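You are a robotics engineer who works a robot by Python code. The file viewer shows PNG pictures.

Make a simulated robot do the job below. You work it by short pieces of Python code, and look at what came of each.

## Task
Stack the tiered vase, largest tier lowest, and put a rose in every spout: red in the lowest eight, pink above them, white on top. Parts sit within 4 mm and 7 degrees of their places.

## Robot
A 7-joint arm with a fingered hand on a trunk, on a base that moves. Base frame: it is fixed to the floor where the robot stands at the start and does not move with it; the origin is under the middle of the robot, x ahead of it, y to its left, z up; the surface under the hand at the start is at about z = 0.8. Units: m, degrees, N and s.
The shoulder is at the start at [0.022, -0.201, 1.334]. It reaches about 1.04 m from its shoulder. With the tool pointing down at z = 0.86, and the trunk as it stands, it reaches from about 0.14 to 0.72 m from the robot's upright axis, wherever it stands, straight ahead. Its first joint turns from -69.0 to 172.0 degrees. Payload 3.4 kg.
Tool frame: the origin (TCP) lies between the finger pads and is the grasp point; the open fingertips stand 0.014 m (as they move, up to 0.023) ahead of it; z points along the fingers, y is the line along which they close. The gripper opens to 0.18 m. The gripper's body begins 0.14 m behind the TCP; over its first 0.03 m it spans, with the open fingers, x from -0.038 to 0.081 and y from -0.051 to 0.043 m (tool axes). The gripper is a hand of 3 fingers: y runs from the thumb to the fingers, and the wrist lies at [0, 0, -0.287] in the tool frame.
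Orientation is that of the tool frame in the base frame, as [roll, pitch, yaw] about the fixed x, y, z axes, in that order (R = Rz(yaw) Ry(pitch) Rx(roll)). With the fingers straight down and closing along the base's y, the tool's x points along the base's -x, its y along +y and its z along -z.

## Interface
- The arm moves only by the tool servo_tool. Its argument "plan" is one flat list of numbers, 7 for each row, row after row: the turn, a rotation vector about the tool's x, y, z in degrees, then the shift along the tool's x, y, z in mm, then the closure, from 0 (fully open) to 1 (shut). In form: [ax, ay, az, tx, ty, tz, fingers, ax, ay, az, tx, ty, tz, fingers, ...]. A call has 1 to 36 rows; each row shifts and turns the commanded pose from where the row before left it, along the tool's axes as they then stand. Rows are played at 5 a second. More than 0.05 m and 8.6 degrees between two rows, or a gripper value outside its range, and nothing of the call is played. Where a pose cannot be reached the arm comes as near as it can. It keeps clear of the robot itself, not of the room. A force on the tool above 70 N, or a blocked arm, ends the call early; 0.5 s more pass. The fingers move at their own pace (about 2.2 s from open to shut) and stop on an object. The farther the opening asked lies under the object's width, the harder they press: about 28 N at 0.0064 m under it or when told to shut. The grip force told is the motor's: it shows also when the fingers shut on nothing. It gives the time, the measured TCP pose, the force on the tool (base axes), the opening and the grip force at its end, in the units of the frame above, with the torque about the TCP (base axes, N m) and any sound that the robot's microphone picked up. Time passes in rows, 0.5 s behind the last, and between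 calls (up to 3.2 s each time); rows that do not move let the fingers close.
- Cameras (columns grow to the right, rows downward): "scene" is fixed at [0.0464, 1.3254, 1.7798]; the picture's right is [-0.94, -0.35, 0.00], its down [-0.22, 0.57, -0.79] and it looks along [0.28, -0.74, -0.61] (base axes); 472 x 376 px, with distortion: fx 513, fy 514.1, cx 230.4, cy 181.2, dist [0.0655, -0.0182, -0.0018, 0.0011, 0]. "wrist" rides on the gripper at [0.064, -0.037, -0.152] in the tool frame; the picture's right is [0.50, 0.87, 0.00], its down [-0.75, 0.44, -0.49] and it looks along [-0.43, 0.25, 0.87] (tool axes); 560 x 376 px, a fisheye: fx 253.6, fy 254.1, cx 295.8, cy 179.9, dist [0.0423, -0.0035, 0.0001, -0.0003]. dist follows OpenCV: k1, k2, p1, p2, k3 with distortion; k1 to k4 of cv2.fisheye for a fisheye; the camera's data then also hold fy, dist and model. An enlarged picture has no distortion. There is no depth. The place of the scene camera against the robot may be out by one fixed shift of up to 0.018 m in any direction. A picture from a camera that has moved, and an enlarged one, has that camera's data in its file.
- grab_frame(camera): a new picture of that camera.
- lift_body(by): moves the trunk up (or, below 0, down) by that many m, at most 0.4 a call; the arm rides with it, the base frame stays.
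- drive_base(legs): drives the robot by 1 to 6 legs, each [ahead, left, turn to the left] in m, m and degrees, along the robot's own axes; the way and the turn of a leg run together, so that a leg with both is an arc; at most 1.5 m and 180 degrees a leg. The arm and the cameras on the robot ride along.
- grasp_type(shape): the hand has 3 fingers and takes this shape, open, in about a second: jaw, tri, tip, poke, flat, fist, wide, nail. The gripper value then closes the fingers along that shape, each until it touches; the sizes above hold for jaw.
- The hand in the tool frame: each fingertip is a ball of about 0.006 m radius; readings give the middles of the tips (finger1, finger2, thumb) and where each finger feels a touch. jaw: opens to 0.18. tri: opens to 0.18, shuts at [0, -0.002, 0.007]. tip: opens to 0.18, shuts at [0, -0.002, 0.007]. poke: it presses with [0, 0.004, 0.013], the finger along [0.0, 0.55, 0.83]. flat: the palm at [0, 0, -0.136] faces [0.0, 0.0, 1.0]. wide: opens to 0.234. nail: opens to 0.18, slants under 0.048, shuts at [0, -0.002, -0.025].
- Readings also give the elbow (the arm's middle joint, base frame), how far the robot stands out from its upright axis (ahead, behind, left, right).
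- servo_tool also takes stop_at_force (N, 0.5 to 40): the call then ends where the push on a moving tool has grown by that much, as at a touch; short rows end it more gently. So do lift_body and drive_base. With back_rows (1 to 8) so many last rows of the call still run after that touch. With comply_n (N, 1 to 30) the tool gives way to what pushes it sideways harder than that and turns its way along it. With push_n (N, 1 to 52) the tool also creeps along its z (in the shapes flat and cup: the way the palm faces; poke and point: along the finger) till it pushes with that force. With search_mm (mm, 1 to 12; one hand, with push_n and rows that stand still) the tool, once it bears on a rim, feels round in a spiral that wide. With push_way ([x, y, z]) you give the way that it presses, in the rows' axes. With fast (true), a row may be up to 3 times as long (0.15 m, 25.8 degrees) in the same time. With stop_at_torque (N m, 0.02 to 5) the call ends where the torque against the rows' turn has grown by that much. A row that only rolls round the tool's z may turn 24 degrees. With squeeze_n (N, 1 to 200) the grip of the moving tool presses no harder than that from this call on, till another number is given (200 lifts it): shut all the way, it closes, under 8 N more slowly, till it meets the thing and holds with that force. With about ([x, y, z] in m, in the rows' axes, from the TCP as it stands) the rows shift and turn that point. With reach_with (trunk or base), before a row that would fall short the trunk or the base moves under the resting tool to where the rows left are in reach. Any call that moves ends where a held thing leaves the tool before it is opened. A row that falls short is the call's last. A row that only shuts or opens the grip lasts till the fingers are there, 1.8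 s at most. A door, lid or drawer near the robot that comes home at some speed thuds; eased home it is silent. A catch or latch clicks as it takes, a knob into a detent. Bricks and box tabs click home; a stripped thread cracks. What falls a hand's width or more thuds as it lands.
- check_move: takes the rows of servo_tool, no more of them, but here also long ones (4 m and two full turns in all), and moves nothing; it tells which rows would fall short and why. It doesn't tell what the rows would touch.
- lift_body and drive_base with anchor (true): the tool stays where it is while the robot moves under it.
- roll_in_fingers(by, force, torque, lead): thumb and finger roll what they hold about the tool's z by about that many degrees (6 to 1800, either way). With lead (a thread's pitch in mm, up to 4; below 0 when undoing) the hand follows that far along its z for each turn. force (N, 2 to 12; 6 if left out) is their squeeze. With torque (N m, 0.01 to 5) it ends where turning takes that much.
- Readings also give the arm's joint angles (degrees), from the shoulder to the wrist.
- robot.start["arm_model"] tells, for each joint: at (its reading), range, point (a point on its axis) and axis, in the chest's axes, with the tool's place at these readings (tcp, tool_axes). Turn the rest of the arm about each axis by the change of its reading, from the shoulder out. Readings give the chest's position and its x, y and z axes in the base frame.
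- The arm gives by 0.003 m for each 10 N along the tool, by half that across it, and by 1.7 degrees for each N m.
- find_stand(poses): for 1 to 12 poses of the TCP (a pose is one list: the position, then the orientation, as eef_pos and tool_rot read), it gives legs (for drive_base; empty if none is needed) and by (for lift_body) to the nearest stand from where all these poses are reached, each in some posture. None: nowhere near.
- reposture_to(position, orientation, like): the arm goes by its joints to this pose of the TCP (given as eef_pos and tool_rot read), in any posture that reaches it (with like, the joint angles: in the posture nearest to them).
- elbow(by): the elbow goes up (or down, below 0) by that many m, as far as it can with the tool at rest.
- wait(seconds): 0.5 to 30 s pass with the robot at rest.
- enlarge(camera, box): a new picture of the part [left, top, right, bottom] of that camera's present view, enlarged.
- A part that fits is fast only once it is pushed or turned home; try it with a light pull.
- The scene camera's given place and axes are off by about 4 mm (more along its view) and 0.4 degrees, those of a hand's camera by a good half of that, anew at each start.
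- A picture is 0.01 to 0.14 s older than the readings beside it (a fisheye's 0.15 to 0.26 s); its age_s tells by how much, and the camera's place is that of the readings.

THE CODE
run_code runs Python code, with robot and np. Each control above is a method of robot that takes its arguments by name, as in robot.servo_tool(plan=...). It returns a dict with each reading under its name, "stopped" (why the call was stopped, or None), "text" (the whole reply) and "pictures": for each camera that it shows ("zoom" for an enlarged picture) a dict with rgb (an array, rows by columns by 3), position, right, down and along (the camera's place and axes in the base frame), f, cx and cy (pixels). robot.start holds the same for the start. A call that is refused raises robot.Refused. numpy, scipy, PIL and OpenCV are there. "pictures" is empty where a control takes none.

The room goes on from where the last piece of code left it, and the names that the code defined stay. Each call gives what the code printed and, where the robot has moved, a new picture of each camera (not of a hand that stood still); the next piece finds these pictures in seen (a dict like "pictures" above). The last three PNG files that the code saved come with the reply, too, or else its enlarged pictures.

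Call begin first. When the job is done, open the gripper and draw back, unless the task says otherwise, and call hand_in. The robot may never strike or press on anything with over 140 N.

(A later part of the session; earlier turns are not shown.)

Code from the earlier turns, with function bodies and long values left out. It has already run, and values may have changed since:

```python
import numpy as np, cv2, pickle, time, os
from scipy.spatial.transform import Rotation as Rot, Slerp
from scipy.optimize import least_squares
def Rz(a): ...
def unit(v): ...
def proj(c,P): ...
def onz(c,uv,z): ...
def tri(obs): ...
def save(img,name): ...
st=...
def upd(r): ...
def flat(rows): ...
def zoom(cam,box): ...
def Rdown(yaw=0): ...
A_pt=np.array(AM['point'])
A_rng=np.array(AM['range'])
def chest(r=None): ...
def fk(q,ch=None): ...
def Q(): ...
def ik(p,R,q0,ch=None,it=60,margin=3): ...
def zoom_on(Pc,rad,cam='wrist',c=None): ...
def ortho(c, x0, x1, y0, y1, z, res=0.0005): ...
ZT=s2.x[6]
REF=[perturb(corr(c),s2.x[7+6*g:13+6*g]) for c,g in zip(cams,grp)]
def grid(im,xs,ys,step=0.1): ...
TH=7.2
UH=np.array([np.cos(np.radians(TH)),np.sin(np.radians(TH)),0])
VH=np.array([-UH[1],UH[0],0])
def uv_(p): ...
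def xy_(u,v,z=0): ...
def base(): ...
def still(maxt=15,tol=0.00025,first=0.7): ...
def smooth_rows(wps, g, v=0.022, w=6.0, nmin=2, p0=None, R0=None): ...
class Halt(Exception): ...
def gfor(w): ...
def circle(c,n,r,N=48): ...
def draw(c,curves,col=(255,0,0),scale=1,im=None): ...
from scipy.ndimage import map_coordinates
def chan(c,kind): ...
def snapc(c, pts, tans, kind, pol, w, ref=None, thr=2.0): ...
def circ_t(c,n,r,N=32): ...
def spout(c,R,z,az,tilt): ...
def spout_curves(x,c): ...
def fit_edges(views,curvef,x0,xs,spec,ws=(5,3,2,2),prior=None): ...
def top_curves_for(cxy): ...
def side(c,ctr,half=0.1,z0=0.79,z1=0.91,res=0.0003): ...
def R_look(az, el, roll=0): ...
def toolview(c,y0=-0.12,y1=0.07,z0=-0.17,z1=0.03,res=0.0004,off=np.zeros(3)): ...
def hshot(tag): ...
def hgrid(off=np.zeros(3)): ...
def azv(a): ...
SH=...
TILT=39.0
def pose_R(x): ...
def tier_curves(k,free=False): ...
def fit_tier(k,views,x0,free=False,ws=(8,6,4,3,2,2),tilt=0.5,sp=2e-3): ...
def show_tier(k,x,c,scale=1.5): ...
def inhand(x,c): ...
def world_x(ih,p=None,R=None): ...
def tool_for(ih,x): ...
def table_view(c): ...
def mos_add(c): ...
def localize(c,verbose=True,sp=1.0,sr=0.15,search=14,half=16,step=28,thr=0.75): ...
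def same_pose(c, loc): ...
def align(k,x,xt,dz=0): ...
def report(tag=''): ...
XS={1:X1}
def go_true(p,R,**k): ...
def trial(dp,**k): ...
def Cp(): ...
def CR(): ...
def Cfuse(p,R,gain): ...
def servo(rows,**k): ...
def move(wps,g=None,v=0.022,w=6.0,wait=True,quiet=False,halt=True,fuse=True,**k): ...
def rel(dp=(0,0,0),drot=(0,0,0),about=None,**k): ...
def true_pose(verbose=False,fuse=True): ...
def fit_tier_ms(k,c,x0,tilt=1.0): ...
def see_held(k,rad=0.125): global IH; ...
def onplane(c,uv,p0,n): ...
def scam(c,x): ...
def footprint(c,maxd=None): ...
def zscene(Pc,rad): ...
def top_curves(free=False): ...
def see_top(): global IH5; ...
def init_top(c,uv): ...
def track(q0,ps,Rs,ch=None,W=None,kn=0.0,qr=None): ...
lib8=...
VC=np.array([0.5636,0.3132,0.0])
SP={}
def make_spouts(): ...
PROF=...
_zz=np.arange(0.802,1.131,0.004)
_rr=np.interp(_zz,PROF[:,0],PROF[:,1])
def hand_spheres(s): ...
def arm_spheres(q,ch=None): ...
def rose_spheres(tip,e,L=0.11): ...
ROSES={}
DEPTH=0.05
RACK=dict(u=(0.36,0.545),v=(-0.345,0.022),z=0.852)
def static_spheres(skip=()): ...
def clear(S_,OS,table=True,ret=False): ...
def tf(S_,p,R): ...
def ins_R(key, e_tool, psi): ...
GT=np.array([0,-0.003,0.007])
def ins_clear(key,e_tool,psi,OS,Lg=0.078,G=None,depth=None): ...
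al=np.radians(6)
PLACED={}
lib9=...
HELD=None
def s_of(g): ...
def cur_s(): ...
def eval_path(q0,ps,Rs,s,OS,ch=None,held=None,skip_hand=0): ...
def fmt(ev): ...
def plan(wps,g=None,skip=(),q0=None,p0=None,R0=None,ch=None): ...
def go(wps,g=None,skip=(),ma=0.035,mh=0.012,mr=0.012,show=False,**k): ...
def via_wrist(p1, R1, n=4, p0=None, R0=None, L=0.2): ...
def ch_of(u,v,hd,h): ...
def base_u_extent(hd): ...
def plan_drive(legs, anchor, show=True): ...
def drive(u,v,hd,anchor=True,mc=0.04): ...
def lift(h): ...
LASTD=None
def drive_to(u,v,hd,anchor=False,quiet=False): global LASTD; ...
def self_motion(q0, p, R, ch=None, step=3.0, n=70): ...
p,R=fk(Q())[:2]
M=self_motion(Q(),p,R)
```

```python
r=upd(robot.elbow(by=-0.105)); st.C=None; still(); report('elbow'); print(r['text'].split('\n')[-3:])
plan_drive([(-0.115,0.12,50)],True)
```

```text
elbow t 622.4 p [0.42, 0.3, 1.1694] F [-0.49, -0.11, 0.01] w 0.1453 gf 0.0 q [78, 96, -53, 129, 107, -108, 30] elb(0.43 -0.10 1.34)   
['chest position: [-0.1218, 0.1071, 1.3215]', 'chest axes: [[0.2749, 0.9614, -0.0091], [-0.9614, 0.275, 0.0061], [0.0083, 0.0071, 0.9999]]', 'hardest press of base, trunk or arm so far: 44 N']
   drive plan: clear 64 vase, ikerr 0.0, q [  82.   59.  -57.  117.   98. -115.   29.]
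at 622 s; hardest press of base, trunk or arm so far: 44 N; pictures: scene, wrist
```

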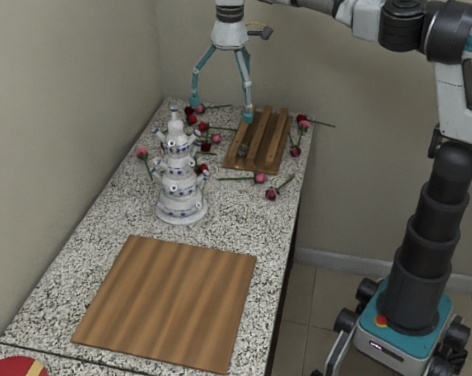

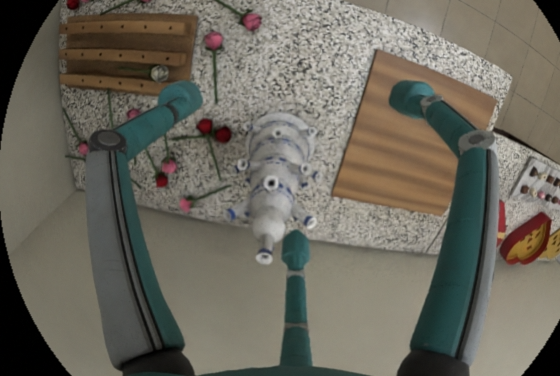

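```python
lib10=r'''
SEEDS=[[80,40,-80,80,85,-80,0],[130,50,-120,80,90,-60,0],[30,30,-20,90,90,-60,0],[30,120,-30,90,100,-70,0],[85,120,-90,90,90,-80,0],[-20,120,20,90,100,-70,0],[70,40,-70,90,-60,50,0],[60,120,-60,90,-60,50,0],[70,40,-70,90,0,-50,0],[60,120,-60,90,0,-50,0]]
def q_margin(q): return np.minimum(q-A_rng[:,0],A_rng[:,1]-q)
def postures(p,R,ch,OS,seeds=SEEDS,step=8.0):
    out=[]; Ms=[]
    if np.linalg.norm(p-0.287*R[:,2]-(ch[0]+ch[1]@A_pt[1]))>0.775: return out
    for s in seeds:
        q=np.array(s,float); Rr=fk(q,ch)[1]; M=Rr.T@R; q[6]=np.clip(np.degrees(np.arctan2(M[1,0]-M[0,1],M[0,0]+M[1,1])),-150,150)
        q,ok=ik(p,R,q,ch,it=30,margin=0)
        if not ok or any(np.abs(M-q).max(1).min()<step*1.2 for M in Ms): continue
        M=self_motion(q,p,R,ch,step,40); Ms.append(M)
        for q in M:
            c=clear(arm_spheres(q,ch),OS); m=q_margin(q)
            sing=abs(q[1]-90)
            sc_=min(c[0]*1000/3,m[[0,1,2,4,5,6]].min(),m[3]+5,q[3]-10,sing+12,40)
            out.append((sc_,q,c[0],c[1]))
    out.sort(key=lambda t:-t[0]); return out
'''
open('lib10.py','w').write(lib10); exec(lib10)
OS=static_spheres()
GP={'P1':(0.76,0.17),'R1':(0.71,0.035),'R2':(0.75,-0.085),'R3':(0.765,-0.215),'P3':(0.69,-0.22),'R4':(0.62,-0.1),'R7':(0.59,0.15),'P5':(0.43,0.13),'P6':(0.31,0.145),'P7':(0.31,-0.05),'R8':(0.31,-0.23),'W':(0.47,0.0)}
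print(' '*24,'   '.join('%3s'%k for k in GP))
t0=time.time()
for stand in [(-0.02,0.0,97.2,1.32),(-0.02,-0.05,97.2,1.32),(-0.1,0.05,67,1.32),(-0.1,0.05,67,1.2),(-0.1,0.1,45,1.2),(-0.03,0.1,7.2,1.2),(-0.03,0.2,7.2,1.32)]:
    ch=ch_of(*stand); row=[]
    for k,xy in GP.items():
        L=postures(np.array([*xy,0.82]),Rdown(0),ch,OS,SEEDS[:6]); row.append('%3.0f%s'%(L[0][0],'B' if L[0][1][1]>90 else 'A') if L else '  - ')
    print('%-24s'%(stand,),'  '.join(row))
print(time.time()-t0)
```

```text
P1    R1    R2    R3    P3    R4    R7    P5    P6    P7    R8     W
(-0.02, 0.0, 97.2, 1.32)  26B   31B   17A   18A   15A   17B   32B   20B    4B    9B   11A   26B
(-0.02, -0.05, 97.2, 1.32)  27B   33B   22B   16A   11A   14B   34B   21B    7B    -     9A   25B
(-0.1, 0.05, 67, 1.32)    22A   33A   29A   24A   28A   36A   20A   21B    8A   14B   11A   30B
(-0.1, 0.05, 67, 1.2)     23A   34B   29B   24B   25B   25B   21B   10B    -     -     4B   12B
(-0.1, 0.1, 45, 1.2)      19A   34A   30A   24A   29A   24B   19A   18B    -     -    10B   19B
(-0.03, 0.1, 7.2, 1.2)     -    39A   22A    -    19A    7A   17A   25A   14A    -     -     7A
(-0.03, 0.2, 7.2, 1.32)    -    24A    -     -     -    27A   15A   31A   17A   11A   11B   19A
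4.140512228012085
at 622 s; hardest press of base, trunk or arm so far: 44 N; pictures: none, as the robot has not moved
```

```python
go([([0.40,0.2,1.12],Rdown(-10)),([0.47,0.10,1.05],Rdown(-30))],g=0.1,show=True)
drive(-0.105,0.05,67)
SV=[]
def survey(p,R,**k):
    go((p,R),g=0.1,**k); l=true_pose(True)[2]
    if l['nloc']>30: mos_add(l)
    l2=same_pose(zoom('wrist',[120,0,470,300]),l); SV.append(l2)
    if l['nloc']>30: mos_add(l2)
    return l2
survey([0.58,0.03,1.0],Rdown(-30),show=True)
survey([0.62,-0.10,1.0],Rdown(-70),show=True)
survey([0.50,-0.08,1.0],Rdown(-120),show=True)
save(np.hstack([c['rgb'] for c in SV]),'h1.png')
```

```text
plan: arm 53 sidewall@15, hand 43 vase@2, rose 1000 @0, ikerr 0.2, q [76, 131, -80, 136, 95, -82, 20] marg [93, 16, 67, 2, 57, 8, 143]
err [-1.3 -1.4 -0.7] [-0.   0.   0.1] t 627.1 p [0.4713, 0.1014, 1.0507] F [0.3, 0.09, 0.37] w 0.1633 gf 0.2 q [75, 131, -81, 137, 95, -81, 20] elb(0.27 -0.26 1.40)   
   drive plan: clear 13 sidewall, ikerr 0.0, q [ 73. 111. -75. 137.  93. -85.  33.]
Traceback (most recent call last):
  File "code73", line 3, in <module>
    drive(-0.105,0.05,67)
    ~~~~~^^^^^^^^^^^^^^^^
Halt: drive plan
at 627 s; hardest press of base, trunk or arm so far: 44 N; pictures: scene, wrist
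```

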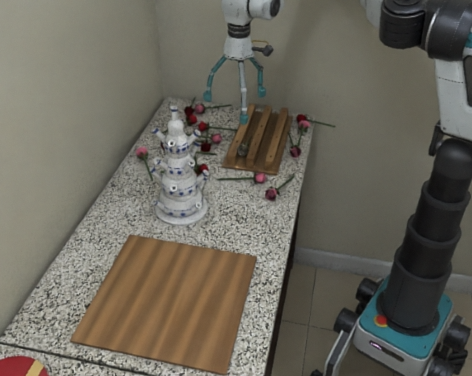

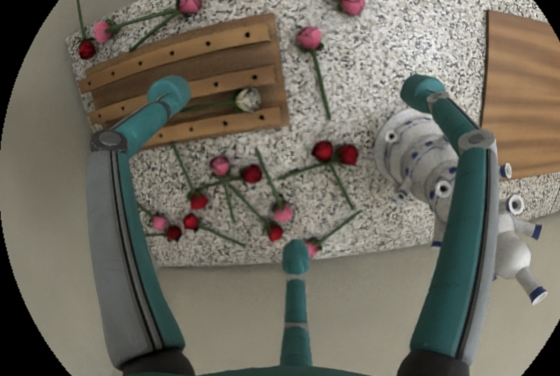

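```python
def elbow_to(z,mc=0.035):
    p,R,pts,_=fk(Q()); M=self_motion(Q(),p,R); i0=int(np.abs(M-Q()).sum(1).argmin()); Z=np.array([fk(q)[2][3][2] for q in M]); OS=static_spheres()
    dirn=1 if (Z[min(i0+1,len(M)-1)]-Z[max(i0-1,0)])*(z-Z[i0])>0 else -1; i=i0
    while 0<=i+dirn<len(M) and abs(Z[i+dirn]-z)<abs(Z[i]-z):
        i+=dirn; c=clear(arm_spheres(M[i]),OS)
        if c[0]<mc: raise Halt('elbow path: %s'%(c,))
    if abs(Z[i]-Z[i0])<0.01: return
    r=upd(robot.elbow(by=float(Z[i]-Z[i0]))); st.C=None; still(); report('elbow (plan %s)'%M[i].round(0))
elbow_to(1.55)
drive(-0.105,0.05,67)
SV=[]
def survey(p,R,**k):
    go((p,R),g=0.1,**k); l=true_pose(True)[2]
    if l['nloc']>30: mos_add(l)
    l2=same_pose(zoom('wrist',[120,0,470,300]),l); SV.append(l2)
    if l['nloc']>30: mos_add(l2)
    return l2
survey([0.58,0.03,1.0],Rdown(-30),show=True)
survey([0.62,-0.10,1.0],Rdown(-70),show=True)
survey([0.50,-0.08,1.0],Rdown(-120),show=True)
save(np.hstack([c['rgb'] for c in SV]),'h1.png')
```

```text
elbow (plan [ 37. 138. -67. 137. 106. -52.  15.]) t 630.2 p [0.4714, 0.1017, 1.0508] F [-0.25, 0.09, 0.16] w 0.1633 gf 0.1 q [38, 138, -67, 137, 106, -53, 16] elb(0.27 -0.19 1.55)   
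   drive plan: clear 56 sidewall, ikerr 0.0, q [ 29. 122. -46. 136. 101. -62.  30.]
drove t 633.7 p [0.4718, 0.1013, 1.0505] F [0.0, 0.0, -0.7] w 0.1633 gf 0.1 q [29, 122, -46, 136, 102, -62, 30] elb(0.34 -0.26 1.50)   
base [-0.104  0.056] 66.7 t 635.7 p [0.4707, 0.1012, 1.0503] F [-0.04, -0.22, -0.25] w 0.1633 gf 0.0 q [29, 122, -46, 136, 102, -62, 31] elb(0.34 -0.26 1.50)   
   plan: arm 56 sidewall@5, hand 105 spout32@4, rose 1000 @0, ikerr 0.2, q [29, 119, -59, 117, 103, -57, 9] marg [95, 25, 88, 9, 61, 53, 143]
err [0.  0.1 0.8] [ 0.2 -0.1  0.3] t 639.3 p [0.58, 0.0299, 0.9992] F [-0.37, 0.08, -0.2] w 0.1633 gf 0.0 q [30, 120, -59, 119, 103, -56, 10] elb(0.35 -0.26 1.48)   
localize n 312 d [ 0.07  0.89  0.49  0.07 -0.    0.12] res px 0.05
   plan: arm 41 sidewall@9, hand 128 spout32@0, rose 1000 @0, ikerr 0.3, q [31, 126, -72, 108, 114, -51, 26] marg [95, 21, 75, 27, 50, 59, 146]
err [-0.2  0.2  1.4] [-0.3  0.1 -0.1] t 642.9 p [0.6202, -0.1002, 0.9986] F [-0.08, 0.4, 0.08] w 0.1633 gf 0.0 q [31, 126, -72, 109, 114, -50, 26] elb(0.32 -0.27 1.51)   
localize n 330 d [ 1.08  0.9  -1.59 -0.01 -0.08 -0.04] res px 0.05
   plan: arm 40 sidewall@0, hand 131 sidewall@4, rose 1000 @0, ikerr 0.3, q [17, 138, -71, 132, 111, -31, 88] marg [83, 9, 75, 12, 50, 65, 84]
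err [ 0.5 -0.4 -2.2] [0.1 0.1 0. ] t 647.1 p [0.4995, -0.0796, 1.0022] F [-0.06, 0.02, -0.08] w 0.1633 gf 0.0 q [16, 139, -71, 133, 112, -30, 88] elb(0.29 -0.22 1.59)   
localize n 187 d [-0.84  0.13  0.03  0.01 -0.03 -0.05] res px 0.05
at 647 s; hardest press of base, trunk or arm so far: 44 N; pictures: scene, wrist, h1.png
```

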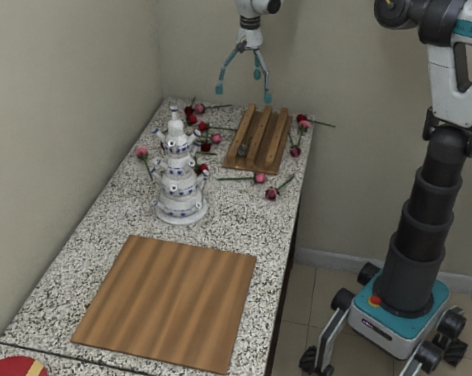

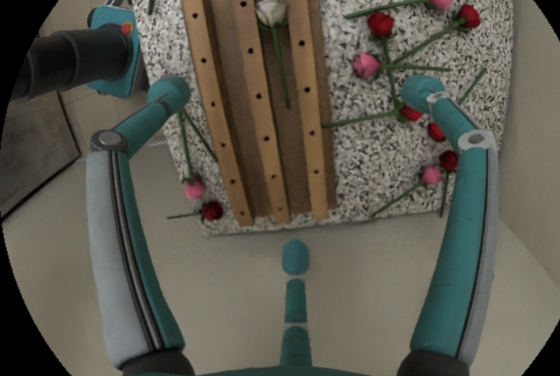

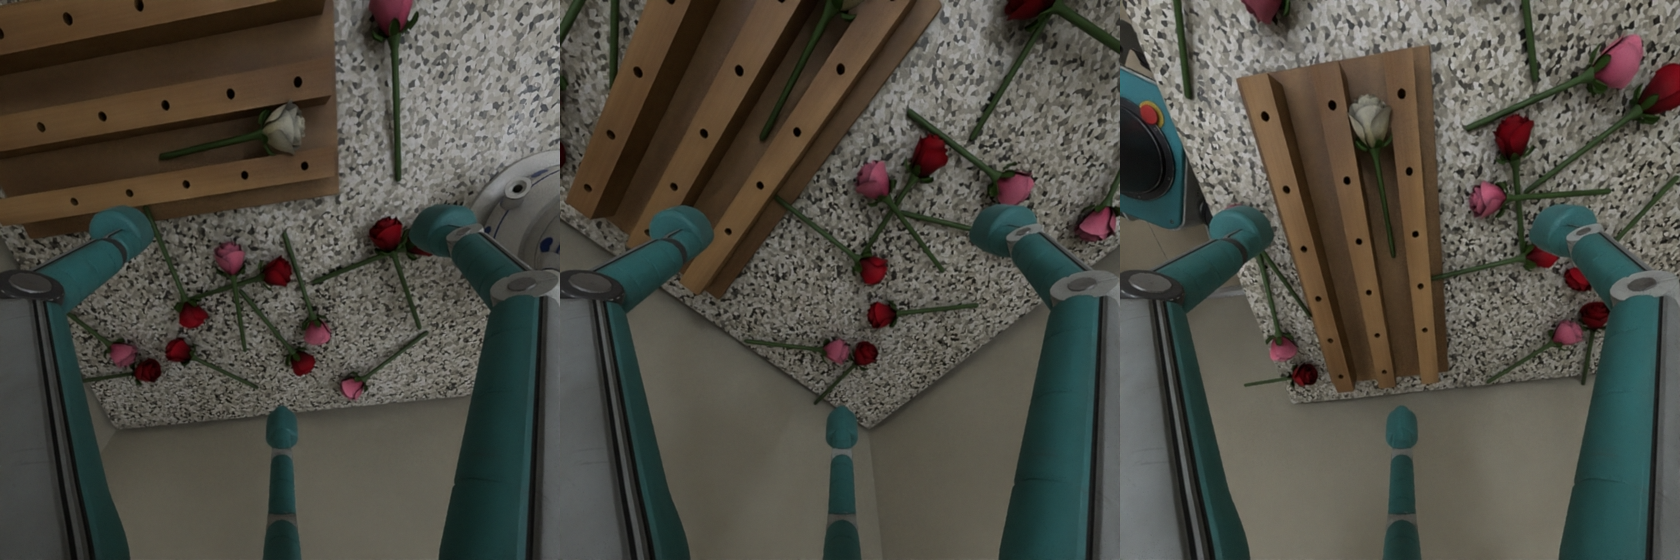

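```python
l=true_pose()[2]
Wc=np.array([0.475,-0.005,0.84])
w1=same_pose(zoom_on(Wc,0.085),l); f1=same_pose(zoom_on([0.32,-0.15,0.81],0.15),l)
go(([0.47,-0.02,0.98],Rdown(-180+1)),show=True); l=true_pose()[2]
w2=same_pose(zoom_on(Wc,0.085),l); f2=same_pose(zoom('wrist',[120,0,470,300]),l); mos_add(l); SV.append(f2)
save(np.hstack([w1['rgb'],w2['rgb']]),'h1.png'); save(np.hstack([f1['rgb'],f2['rgb']]),'h2.png')
w3=zscene(Wc,0.08); save(w3['rgb'],'h3.png')
```

```text
plan: arm 96 sidewall@0, hand 113 rack@12, rose 1000 @0, ikerr 0.2, q [-10, 143, -57, 137, 119, -12, 153] marg [56, 4, 76, 7, 45, 85, 19]
err [-0.5  0.9  0.1] [ 0.2 -0.1 -0.2] t 652.0 p [0.4705, -0.0209, 0.9799] F [0.36, 0.19, 0.34] w 0.1633 gf 0.1 q [-10, 144, -57, 138, 120, -11, 151] elb(0.33 -0.09 1.62)
at 652 s; hardest press of base, trunk or arm so far: 44 N; pictures: scene, wrist, h1.png, h2.png, h3.png
```

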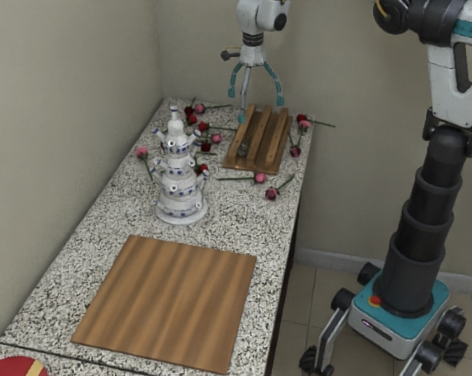

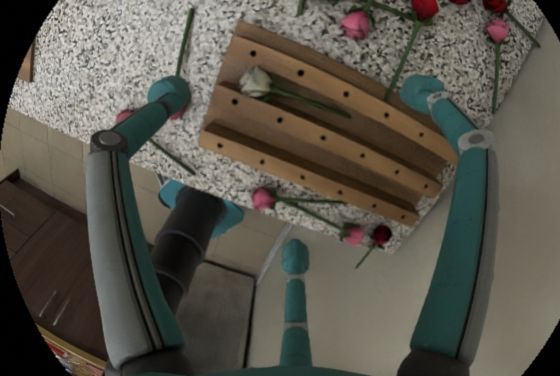

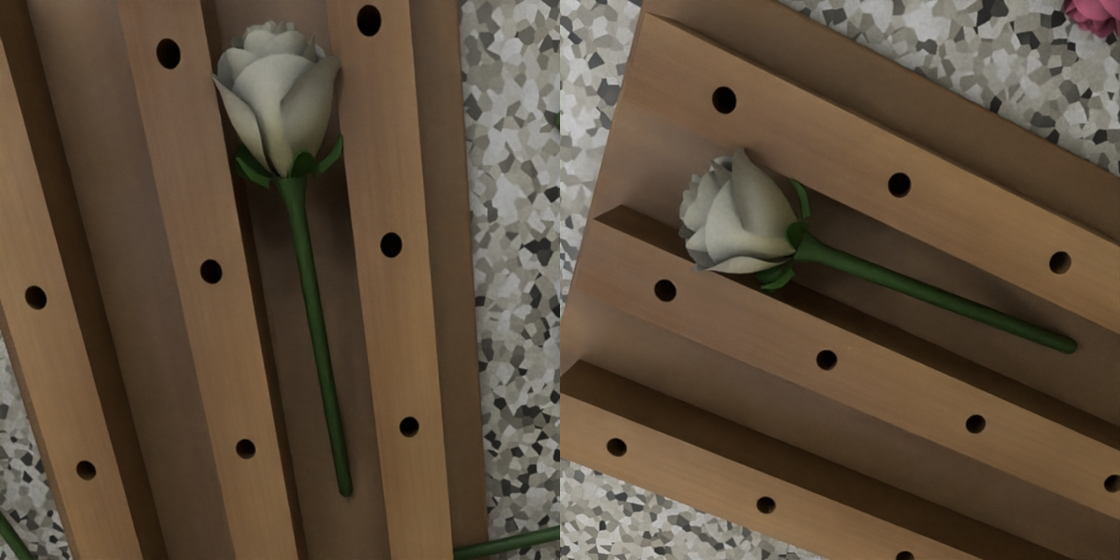

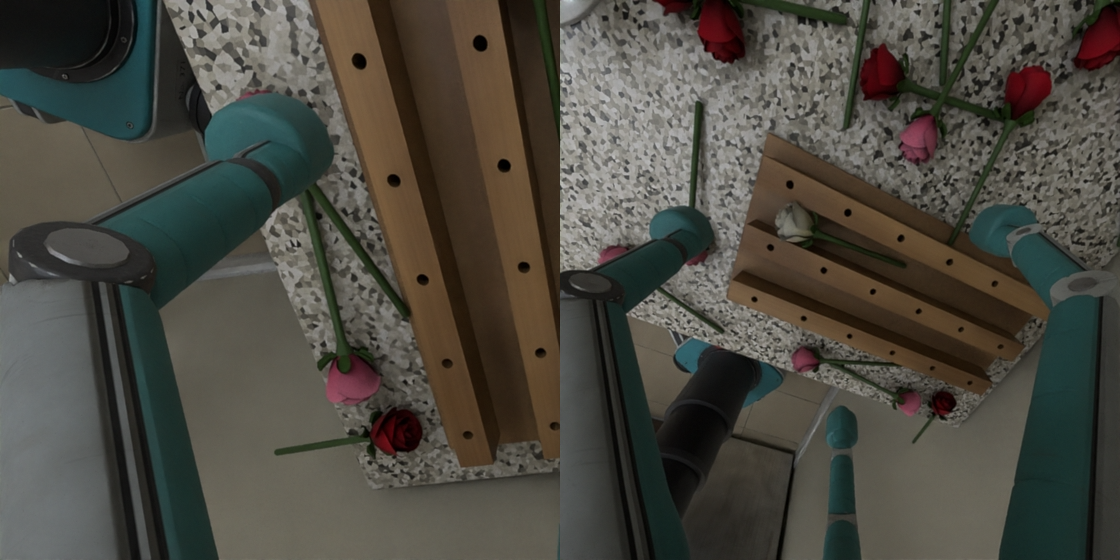

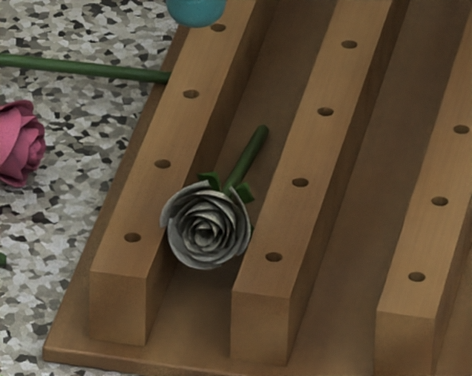

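```python
for n,a,b in [('tip',(346,491),(511,347)),('calyx',(291,182),(240,243)),('h0',(369,20),(164,100)),('h1',(391,244),(339,185)),('h2',(409,427),(500,262)),('m0',(168,53),(105,290)),('m1',(211,271),(266,360)),('f1',(36,297),(206,505))]:
    Pp,r=tri([(w1,a),(w2,b)]); print(n,Pp,uv_(Pp),r)
print('top',tri([(w1,(270,38)),(w2,(128,203)),(w3,(205,233))]))
zr=0.8365
print('rail edges uv',uv_(onz(w1,[(121,53),(213,53),(329,53),(411,53),(199,449),(283,449),(369,449),(443,449)],tri([(w1,(211,271)),(w2,(266,360))])[0][2])))
def mosaic_rgb(views,box,z,res):
    acc=None
    for c in views:
        im,m,xs,ys=ortho(c,*box,z,res); X,Y=np.meshgrid(xs,ys,indexing='ij'); p=np.array(c['position']); d=np.sqrt((X-p[0])**2+(Y-p[1])**2+(z-p[2])**2)
        B=cv2.GaussianBlur(im,(0,0),3).astype(int); teal=(B[...,2]>B[...,0]+14)&(B[...,1]>B[...,0]+14); teal=cv2.dilate(teal.astype(np.uint8),np.ones((41,41),np.uint8))>0
        w=m*(c['f']/d*((p[2]-z)/d)**2)*np.where(teal,0.01,1); g=110/np.median(im[m].mean(1)) if m.any() else 1
        im=np.clip(im*g,0,255).astype(np.uint8)
        if acc is None: acc=im*m[...,None]; W=w
        else: k=w>W; acc[k]=im[k]; W=np.maximum(W,w)
    return acc,xs,ys
im,xs,ys=mosaic_rgb(SV+REF[:7]+[f1],(0.2,0.9,-0.37,0.33),0.812,0.0006); save(grid(im,xs,ys),'h1.png')
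```

```text
tip [ 0.492  -0.0911  0.8156] [ 0.4767 -0.152 ] [0.0174 0.0174]
calyx [0.4762 0.0128 0.8367] [ 0.4741 -0.047 ] [0.1537 0.1537]
h0 [0.5016 0.0509 0.8477] [ 0.504  -0.0124] [0.013 0.013]
h1 [ 0.5086 -0.0048  0.848 ] [ 0.504  -0.0685] [0.0149 0.0149]
h2 [ 0.5158 -0.0613  0.8451] [ 0.504  -0.1255] [0.0027 0.0027]
m0 [0.4424 0.0437 0.846 ] [ 0.4444 -0.0121] [0.0532 0.0532]
m1 [ 0.4499 -0.0123  0.848 ] [ 0.4448 -0.0686] [0.0479 0.0479]
f1 [ 0.3914 -0.0198  0.8481] [ 0.3858 -0.0687] [0.0198 0.0198]
top (array([0.4718, 0.0469, 0.8511]), array([1.4072, 0.9943, 0.9078]))
rail edges uv [[ 0.4311 -0.0107]
 [ 0.4578 -0.0141]
 [ 0.4915 -0.0183]
 [ 0.5153 -0.0214]
 [ 0.4282 -0.1229]
 [ 0.4582 -0.1268]
 [ 0.4889 -0.1307]
 [ 0.5153 -0.1341]]
at 652 s; hardest press of base, trunk or arm so far: 44 N; pictures: h1.png
```

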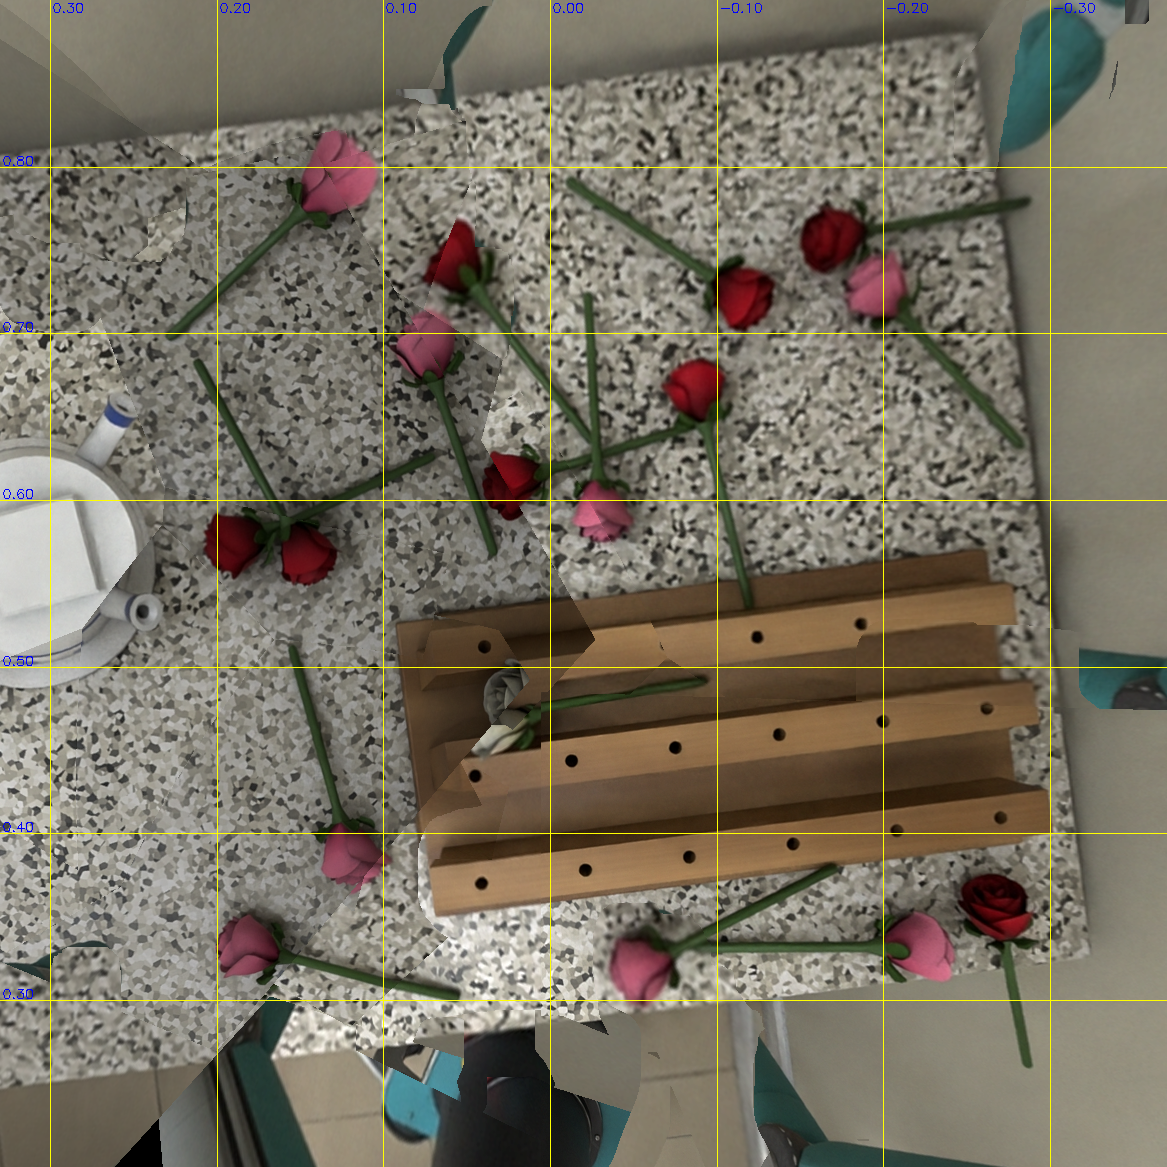

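```python
lib11=r'''
RS=0.0026; LST=0.105
def green(c):
    if '_grn' not in c:
        I=cv2.GaussianBlur(c['rgb'].astype(np.float32),(0,0),0.7); c['_grn']=np.clip(np.minimum(I[...,1]-I[...,0],I[...,1]-I[...,2])/(I.mean(2)+15)*100,0,22)
    return c['_grn']
def e_of(az,el): return azv(az)*np.cos(np.radians(el))+np.array([0,0,np.sin(np.radians(el))])
def azel(e): return np.degrees(np.arctan2(e[1],e[0])),np.degrees(np.arcsin(np.clip(e[2],-1,1)))
def stem_obs(c,tip,e,wmm,tmin=0.006,tmax=0.092,want_tip=True):
    g=green(c); h,w=g.shape; ts=np.arange(tmin,tmax,0.003); X=tip+ts[:,None]*e
    dep=(X-c['position'])@c['along']
    if dep.min()<0.02: return [],None
    uv=proj(c,X); d=uv[-1]-uv[0]
    if np.linalg.norm(d)<8: return [],None
    d=unit(d); n=np.array([-d[1],d[0]]); out=[]; vd=unit(X.mean(0)-c['position']); side=unit(np.cross(e,vd))
    pxm=np.abs((proj(c,X+side*1e-3)-uv)@n)
    for t,q,k in zip(ts,uv,pxm):
        s=np.arange(-(wmm+4.5),wmm+4.5,0.1); Y=q+np.outer(s*k,n)
        if Y.min()<0 or Y[:,0].max()>w-1 or Y[:,1].max()>h-1: continue
        v=map_coordinates(g,[Y[:,1],Y[:,0]],order=1); m=np.r_[0,v>9,0].astype(int); a=np.where(np.diff(m)==1)[0]; b=np.where(np.diff(m)==-1)[0]
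        ok=(a>0)&(b<len(s))&((b-a)*0.1>3.6)&((b-a)*0.1<7.2)
        if not ok.any(): continue
        cs=(s[a[ok]]+s[b[ok]-1])/2; i=np.abs(cs).argmin(); out.append((t,q+n*cs[i]*k,n,k,(b-a)[ok][i]*0.1))
    tp=None
    if want_tip and len(out)>=3:
        cap=tip+e*RS; q=proj(c,cap)[0]; k=abs((proj(c,cap+unit(np.cross(side,vd))*1e-3)[0]-q)@d); s=np.arange(-(2*wmm+9),2*wmm+7,0.1); Y=q+np.outer(s*k,d)
        if Y.min()>=0 and Y[:,0].max()<=w-1 and Y[:,1].max()<=h-1:
            v=map_coordinates(g,[Y[:,1],Y[:,0]],order=1)>9; i=len(v)-1
            if v[-25:].mean()>0.7:
                while i>0 and v[max(0,i-15):i].any(): i-=1
                if i>15: tp=(q+d*(s[i]+RS*1000)*k,d,k)
    return out,tp
def fit_stem(views,tip,e,ws=(6,4,2.5,2),sig=(0.01,0.01,0.01),sa=15,tipz=None,through=None,tmax=0.092,tmin=0.006,notip=()):
    tip0=np.array(tip,float); e0=unit(e); b1=unit(np.cross(e0,[0.1,0.2,1.0] if abs(e0[2])<0.9 else [1,0,0])); b2=np.cross(e0,b1); x=np.zeros(5)
    un=lambda x:(tip0+x[:3]*1e-3,unit(e0+np.radians(x[3])*b1+np.radians(x[4])*b2))
    for w in ws:
        obs=[stem_obs(c,*un(x),w,tmin,tmax,i not in notip) for i,c in enumerate(views)]
        def f(x,info=False):
            t,e=un(x); out=[]
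            for c,(o,tp) in zip(views,obs):
                if o:
                    uv=proj(c,t+np.array([a[0] for a in o])[:,None]*e); out.append(((uv-np.array([a[1] for a in o]))@o[0][2])/np.array([a[3] for a in o])/0.4)
                if tp is not None: out.append([((proj(c,t+e*RS)[0]-tp[0])@tp[1])/tp[2]/0.25])
            if info: return np.concatenate(out) if out else np.array([9.])
            out+=[x[:3]/(np.array(sig)*1000),x[3:]/sa]
            if tipz is not None: out.append([((t+e*RS)[2]-tipz[0])/tipz[1]])
            if through is not None: d=through[0]-t; out.append((d-(d@e)*e)/through[1])
            return np.concatenate(out)
        s=least_squares(f,x,loss='soft_l1'); x=s.x
    t,e=un(x); r=f(x,True); cov=np.linalg.inv(s.jac.T@s.jac+1e-9*np.eye(5))
    return t,e,dict(res=round(float(np.median(np.abs(r))*0.4),2),n=[len(o) for o,tp in obs],tips=[int(tp is not None) for o,tp in obs],sd=np.sqrt(np.diag(cov)).round(1),wid=round(float(np.median([a[4] for o,_ in obs for a in o] or [0])),1))
def draw_rose(c,tip,e,scale=1,im=None,col=(255,255,0)):
    return draw(c,[np.array([tip,tip+e*LST]),np.array([tip]),circle(tip+e*(LST+0.022),e,0.017,24)],col,scale,im)
'''
open('lib11.py','w').write(lib11); exec(lib11)
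RACK=dict(u=(0.372,0.517),v=(-0.325,0.014),z=0.848)
px2xy=lambda i,j:(0.9-j*0.0006,0.33-i*0.0006)
raw={'P1':((168,338),(302,212)),'R1':((600,448),(475,285)),'P2':((494,556),(432,378)),'R2':((567,180),(715,277)),'R3':((1030,202),(868,232)),'P3':((1022,447),(900,315)),'R4':((750,610),(707,422)),'R5':((708,423),(540,470)),'P4':((588,293),(599,480)),'R6':((197,360),(287,523)),'R7':((437,455),(272,528)),'P5':((292,645),(343,822)),'P6':((461,996),(283,957)),'P7':((838,867),(668,950)),'P8':((695,946),(893,946)),'R8':((1029,1068),(1005,942))}
views=SV+REF+[f1,w1,w2]
for k,(a,b) in raw.items():
    t=np.array([*px2xy(*a),ZT+RS]); h=np.array([*px2xy(*b),0.817]); e=unit(h-t)
    t,e,info=fit_stem(views,t,e,ws=(9,6,4,2.5,2),notip=range(len(views)) if k in ('R1','R5','P8') else ())
    ROSES[k]=dict(tip=t,e=e); print(k,t.round(4),np.round(azel(e),1),'res',info['res'],'n',sum(info['n']),'tips',sum(info['tips']),info['sd'],info['wid'])
t,e,info=fit_stem([w1,w2,w3,SV[0],SV[2]],[0.492,-0.0935,0.815],unit([0.4762-0.492,0.0128+0.0911,0.0211])); ROSES['W']=dict(tip=t,e=e); print('W',t,azel(e),info)
ims=[]
for c in (SV[0],SV[1],SV[3],f1):
    im=None
    for k,r in ROSES.items():
        if (r['tip']-c['position'])@c['along']>0.05: im=draw_rose(c,r['tip'],r['e'],1.4,im)
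    ims.append(im)
save(np.vstack([np.hstack(ims[:2]),np.hstack(ims[2:])]),'h1.png')
```

```text
P1 [0.6988 0.2317 0.8042] [-49.   7.] res 0.1 n 287 tips 11 [0.2 0.1 0.3 0.2 0.3] 5.2
R1 [ 0.6307 -0.0291  0.8037] [38.5  6.8] res 0.1 n 228 tips 0 [7.8 6.2 1.2 0.1 0.3] 4.9
P2 [0.5661 0.0323 0.8047] [19.8  6.6] res 0.1 n 300 tips 11 [0.1 0.1 0.2 0.1 0.2] 5.0
R2 [ 0.7964 -0.0099  0.8047] [-127.     6.8] res 0.1 n 187 tips 6 [0.3 0.2 0.3 0.3 0.3] 4.6
R3 [ 0.7829 -0.2857  0.8048] [104.1   7.2] res 0.16 n 28 tips 3 [2.  1.9 2.9 2.2 2.8] 4.0
P3 [ 0.6345 -0.2857  0.8054] [45.8  6.4] res 0.13 n 88 tips 2 [0.5 0.6 0.6 0.5 0.6] 4.4
R4 [ 0.5383 -0.1187  0.8132] [14.3  3.1] res 0.14 n 172 tips 5 [0.2 0.2 0.4 0.1 0.4] 4.7
R5 [ 0.6495 -0.0936  0.8038] [109.2   7.8] res 0.2 n 164 tips 0 [3.3 9.5 1.5 0.2 0.6] 5.0
P4 [ 0.7219 -0.0228  0.8159] [-176.9    2.3] res 0.1 n 227 tips 7 [0.2 0.1 0.2 0.1 0.2] 4.7
R6 [0.6824 0.2086 0.825 ] [-151.9   -1.6] res 0.05 n 332 tips 11 [0.1 0.1 0.2 0.1 0.2] 5.0
R7 [0.6267 0.0688 0.804 ] [114.3   6.6] res 0.15 n 327 tips 11 [0.1 0.1 0.2 0.1 0.3] 5.3
P5 [0.5143 0.1553 0.8046] [-164.8    6.7] res 0.05 n 315 tips 11 [0.1 0.1 0.2 0.1 0.2] 5.1
P6 [0.2973 0.0566 0.8044] [73.5  6.9] res 0.06 n 117 tips 4 [0.3 0.2 0.4 0.2 0.4] 4.6
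P7 [ 0.3753 -0.1615  0.8129] [114.6   4.2] res 0.13 n 62 tips 3 [1.  0.6 1.9 0.7 1.7] 4.6
P8 [ 0.3267 -0.088   0.8016] [-85.3   9.2] res 0.1 n 77 tips 0 [1.8 9.9 3.5 1.5 3.8] 5.1
R8 [ 0.2578 -0.2898  0.8077] [15.4  6.6] res 0.1 n 28 tips 1 [ 5.   5.8  7.2  5.8 14.1] 4.4
W [ 0.4915 -0.091   0.8128] (np.float64(98.23814564401147), np.float64(16.006119892500372)) {'res': 0.1, 'n': [29, 29, 19, 22, 9], 'tips': [1, 1, 1, 1, 1], 'sd': array([0.1, 0.6, 0.6, 0.1, 0.5]), 'wid': 4.5}
at 652 s; hardest press of base, trunk or arm so far: 44 N; pictures: h1.png
```

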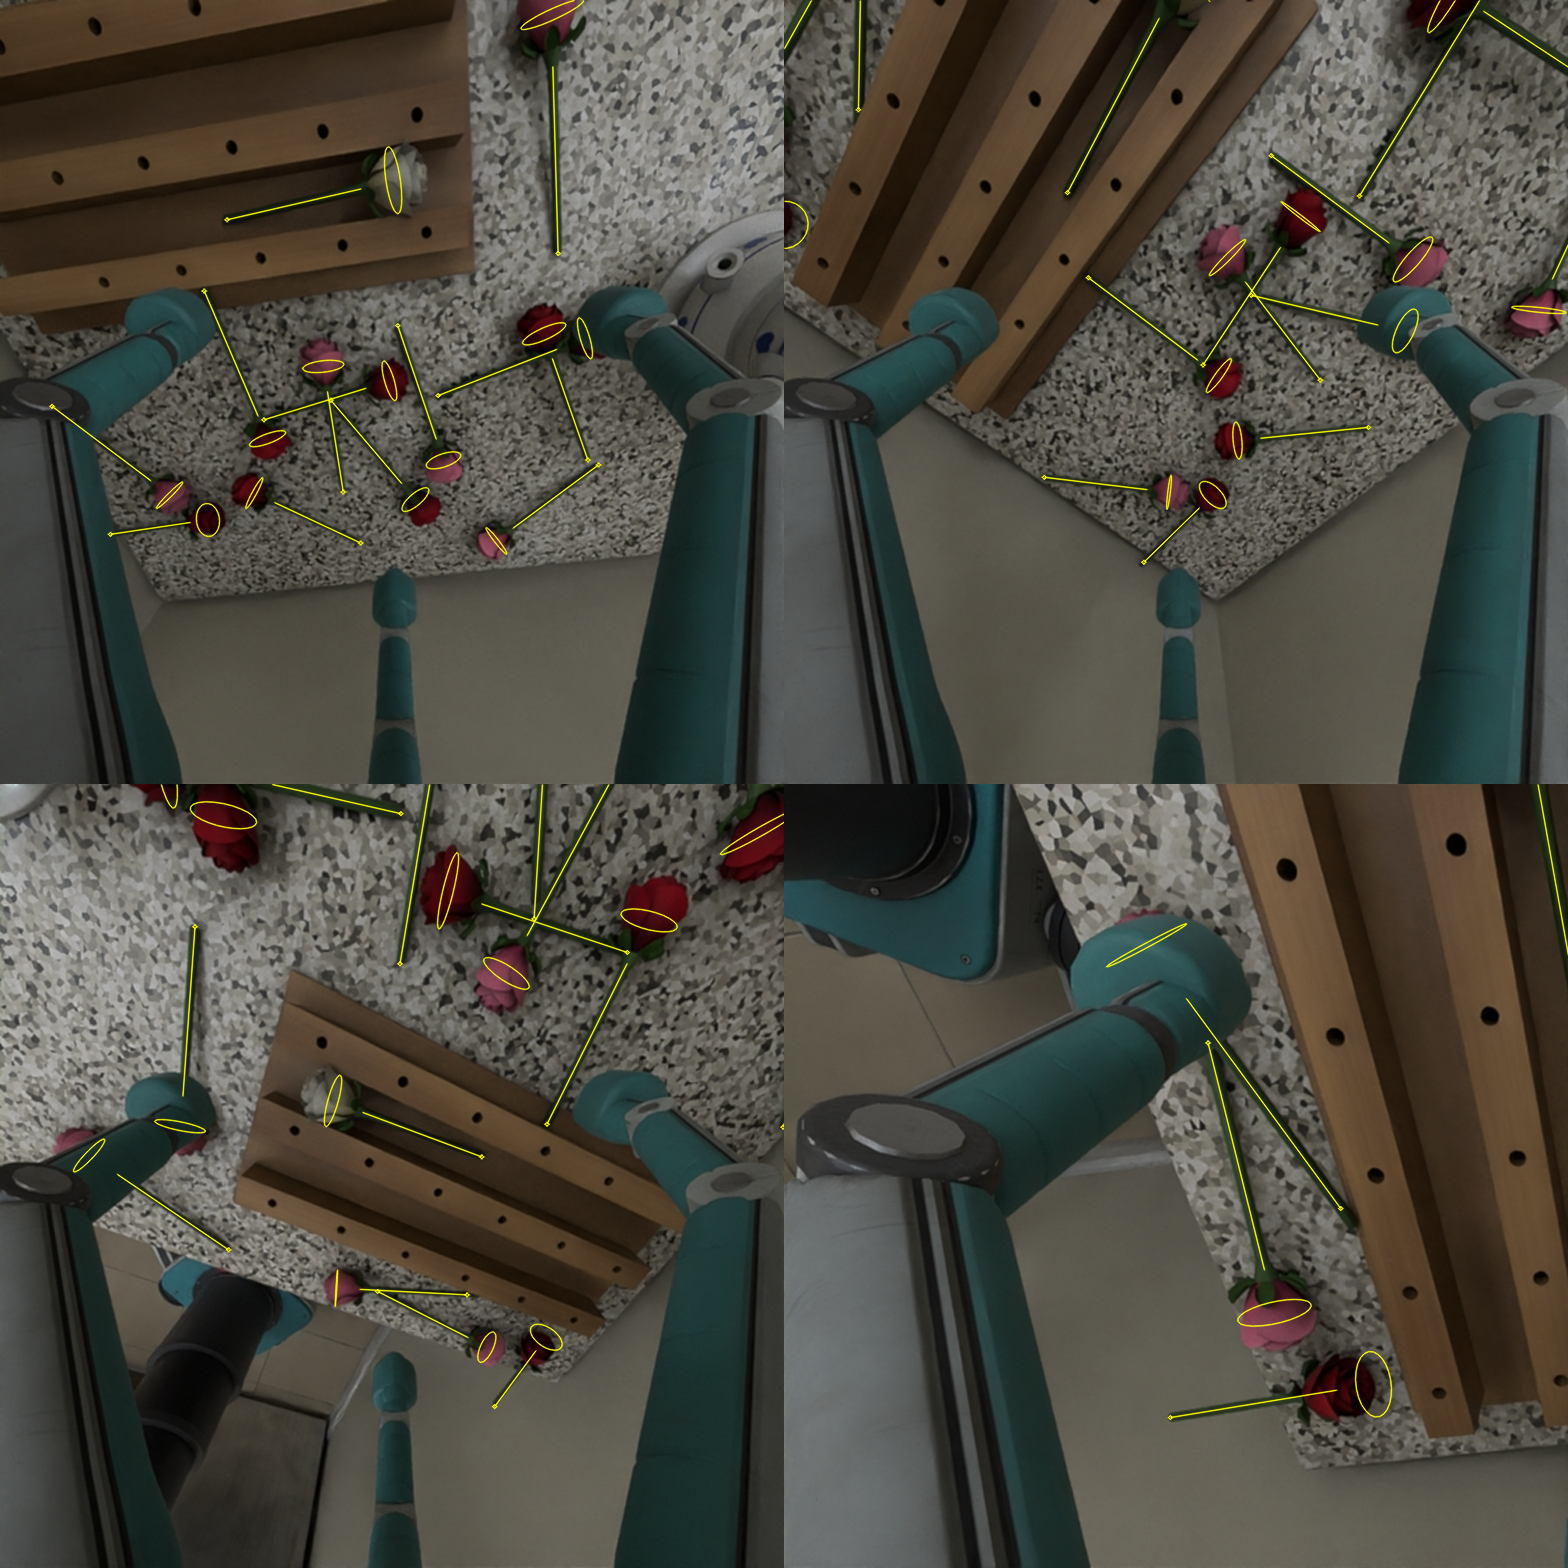

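```python
import os; print(os.cpu_count())
ROSES['R8']=dict(tip=np.array([0.243,-0.294,0.805]),e=e_of(10,6.7)); ROSES['R1']['tip']=ROSES['R1']['tip']+ROSES['R1']['e']*0.008; ROSES['R3']['tip']=ROSES['R3']['tip']-ROSES['R3']['e']*0.003
def etool(sg,al=6.7): return np.array([sg*np.cos(np.radians(al)),0,-np.sin(np.radians(al))])
def best_psis(key,e_tool,OS,Lg=0.08,G=None,n=2):
    out=[]
    rng=[range(0,360,20)] if key[0]==5 else [range(-70,61,5),range(120,251,5)]
    for rg in rng:
        L=[(ins_clear(key,e_tool,psi,OS,Lg,G),psi) for psi in rg]
        out.append(max(L,key=lambda t:min(t[0][0][0],0.022)-1e-5*abs((t[1]+90)%180-90)))
    return out
saved=dict(ROSES); OPT={}
for key in sorted(SP,reverse=True):
    if key[0]==5: continue
    PLACED={k:(SP[k][0]-SP[k][1]*DEPTH,SP[k][1]) for k in SP if k[0]>=key[0] and k!=key}
    ROSES={k:v for k,v in saved.items() if (k[0]=='R' and key[0]>1) or key[0]>2}; OS=static_spheres(); OPT[key]=[]
    s='%s az%4d'%(key,(SP[key][2]-TH)%360)
    for sg in (1,-1):
        for (c,p,R),psi in best_psis(key,etool(sg),OS):
            s+=' | %+d psi%4d %3.0f %-8s'%(sg,psi,c[0]*1000,c[1][:8])
            if c[0]>-0.006: OPT[key].append((sg,psi,c[0],p,R,OS))
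    print(s)
ROSES=saved; PLACED={}
```

```text
2
(4, 3) az 276 | +1 psi -70  31 vase     | +1 psi 195  25 rose@42  | -1 psi -70  32 R1       | -1 psi 220  23 vase    
(4, 2) az 186 | +1 psi -40  23 vase     | +1 psi 195  25 rose@41  | -1 psi -15  25 rose@43  | -1 psi 220  23 vase    
(4, 1) az  96 | +1 psi -40  23 vase     | +1 psi 235  37 backwall | -1 psi -15  25 rose@42  | -1 psi 235  27 vase    
(4, 0) az   6 | +1 psi -10  15 vase     | +1 psi 180   8 rose@43  | -1 psi -15  25 rose@41  | -1 psi 180  11 vase    
(3, 3) az 322 | +1 psi  55 -11 spout41  | +1 psi 210  23 spout43  | -1 psi  25 -12 backwall | -1 psi 215  23 vase    
(3, 2) az 232 | +1 psi -35  23 vase     | +1 psi 210  22 spout42  | -1 psi -35  23 spout43  | -1 psi 215  22 vase    
(3, 1) az 142 | +1 psi -35  22 vase     | +1 psi 210  22 spout41  | -1 psi -35  23 spout42  | -1 psi 215  22 vase    
(3, 0) az  52 | +1 psi -35  23 vase     | +1 psi 145 -14 spout40  | -1 psi -35  23 spout41  | -1 psi 125 -10 spout43 
(2, 3) az 277 | +1 psi  50 -31 rose@40  | +1 psi 200  14 rack     | -1 psi  50 -25 rose@40  | -1 psi 200  18 rack    
(2, 2) az 187 | +1 psi -15  18 vase     | +1 psi 205  26 spout31  | -1 psi -15  13 rose@32  | -1 psi 195  18 vase    
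(2, 1) az  97 | +1 psi -25  21 vase     | +1 psi 220 -26 backwall | -1 psi -25  25 spout31  | -1 psi 225 -24 table   
(2, 0) az   7 | +1 psi  -5  14 vase     | +1 psi 180 -11 rose@33  | -1 psi -15  12 rose@30  | -1 psi 175   5 rose@33 
(1, 3) az 322 | +1 psi  45 -12 rose@30  | +1 psi 185  -4 rack     | -1 psi  40 -11 rose@10  | -1 psi 180   2 rack    
(1, 2) az 232 | +1 psi -10  17 vase     | +1 psi 190   7 rose@22  | -1 psi -10   8 rose@23  | -1 psi 175   6 rose@22 
(1, 1) az 142 | +1 psi -10  17 vase     | +1 psi 190   6 table    | -1 psi -10   8 rose@22  | -1 psi 175   6 rose@21 
(1, 0) az  52 | +1 psi -10  17 vase     | +1 psi 140 -11 rose@13  | -1 psi -10   6 table    | -1 psi 140 -14 spout20
at 652 s; hardest press of base, trunk or arm so far: 44 N; pictures: none, as the robot has not moved
```

```python
t0=time.time()
STANDS=[(-0.105,0.05,67,1.32),(-0.105,0.25,67,1.32),(-0.25,0.05,67,1.32),(-0.25,0.25,67,1.32),(-0.105,0.45,67,1.32),(-0.04,0.25,7.2,1.32),(-0.04,0.5,7.2,1.32),(-0.15,0.3,7.2,1.32),(-0.02,0.05,97,1.32),(-0.02,0.3,97,1.32)]
for key in OPT:
    for sg,psi,c,p,R,OS in OPT[key]:
        if c<0.001 or (sg==-1 and key!=(1,3) and key!=(4,0)): continue
        row=[]
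        for stand in STANDS:
            L=postures(p,R,ch_of(*stand),OS,SEEDS[::2]+SEEDS[3:4],12); row.append('%3.0f%s'%(L[0][0],'B' if L[0][1][1]>90 else 'A') if L else '  - ')
        w=p-0.287*R[:,2]; print(key,'%+d %4d c%3.0f'%(sg,psi,c*1000),'wrist %.2f %.2f %.2f'%(*uv_(w),w[2]),' '.join(row))
print(time.time()-t0)
```

```text
(4, 3) +1  -70 c 31 wrist 0.74 -0.06 0.94   -    -    -    -    -    -    -    -    4A   - 
(4, 3) +1  195 c 25 wrist 0.34 0.05 1.06  26A  24B  30A  36A  16B  35A  36A  40A   9A   - 
(4, 2) +1  -40 c 23 wrist 0.38 -0.01 1.00  25A  25A  40A  40A  28A  38A  35A  40A   8A   0A
(4, 2) +1  195 c 25 wrist 0.41 0.50 1.06   6A  15A   -   24A  15A   -   18A   1A  10A  13A
(4, 1) +1  -40 c 23 wrist 0.35 0.45 1.00  19A  24A   8A  39A  18A  15A  34A  20A  22A  20A
(4, 1) +1  235 c 37 wrist 0.73 0.54 0.96   -    -    -    -    -    -    -    -    -    - 
(4, 0) +1  -10 c 15 wrist 0.70 0.54 1.08   -    -    -    -   21A   -    -    -    -   11B
(4, 0) +1  180 c  8 wrist 0.73 -0.04 1.11  29A  19A   -    -    -    -    -    -   29A   8B
(4, 0) -1  -15 c 25 wrist 0.72 0.54 1.06   -    -    -    -   17A   -    -    -    -    6B
(4, 0) -1  180 c 11 wrist 0.73 -0.04 1.11  31A  20A   -    -    -    -    -    -   29A   7A
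(3, 3) +1  210 c 23 wrist 0.62 -0.09 0.95  30A  24A   -    -    -   21A   -    -   29A  11A
(3, 2) +1  -35 c 23 wrist 0.65 -0.09 0.94  19A   -    -    -    -    -    -    -   15A   - 
(3, 2) +1  210 c 22 wrist 0.26 0.22 0.95  13A  16A  40A  18A  16A  31A  24A  18A  13A   0A
(3, 1) +1  -35 c 22 wrist 0.27 0.19 0.94  27A  17A  40A  32A  16A  31A  34A  40A  14A   - 
(3, 1) +1  210 c 22 wrist 0.58 0.57 0.95   -    -    -    -    -    -    -    -    -    - 
(3, 0) +1  -35 c 23 wrist 0.55 0.57 0.94   -    4A   -    -    7A   -    2A   -    0A   7A
(2, 3) +1  200 c 14 wrist 0.35 0.01 0.92  17A  18A  28A  28A  28A  28A  28A  28A  10A   1A
(2, 2) +1  -15 c 18 wrist 0.47 -0.06 0.94  30A  32A  34A  29A  14A  33A  19A  33A  14A  12A
(2, 2) +1  205 c 26 wrist 0.35 0.47 0.90  -1A  -6A   -    0A  -6A  -6A  -6A   0A  -5A   1A
(2, 1) +1  -25 c 21 wrist 0.31 0.41 0.91   0A  -1A   8A   3A  27A  23A  39A  26A  -1A  -1A
(2, 0) +1   -5 c 14 wrist 0.69 0.55 0.97   -    -    -    -    8A   -    -    -    -    1A
(1, 3) -1  180 c  2 wrist 0.52 -0.07 0.92  28A  29A  29A  24A  23A  29A   -    -   11A   0A
(1, 2) +1  -10 c 17 wrist 0.73 -0.07 0.89   -    -    -    -    -    -    -    -    7A   - 
(1, 2) +1  190 c  7 wrist 0.27 0.28 0.89  -7A  -4A   9A  32A   3A  -3A   4A   3A  -7A  -1A
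(1, 1) +1  -10 c 17 wrist 0.29 0.11 0.89  13A  27A  27A  24A  19A  33A  33A  33A  18A   1A
(1, 1) +1  190 c  6 wrist 0.64 0.57 0.89   -    -    -    -    -    -    -    -    -    5A
(1, 0) +1  -10 c 17 wrist 0.47 0.55 0.89   -    7A   -    -    7A   -   10A   -    4A   5A
15.216683387756348
at 652 s; hardest press of base, trunk or arm so far: 44 N; pictures: none, as the robot has not moved
```

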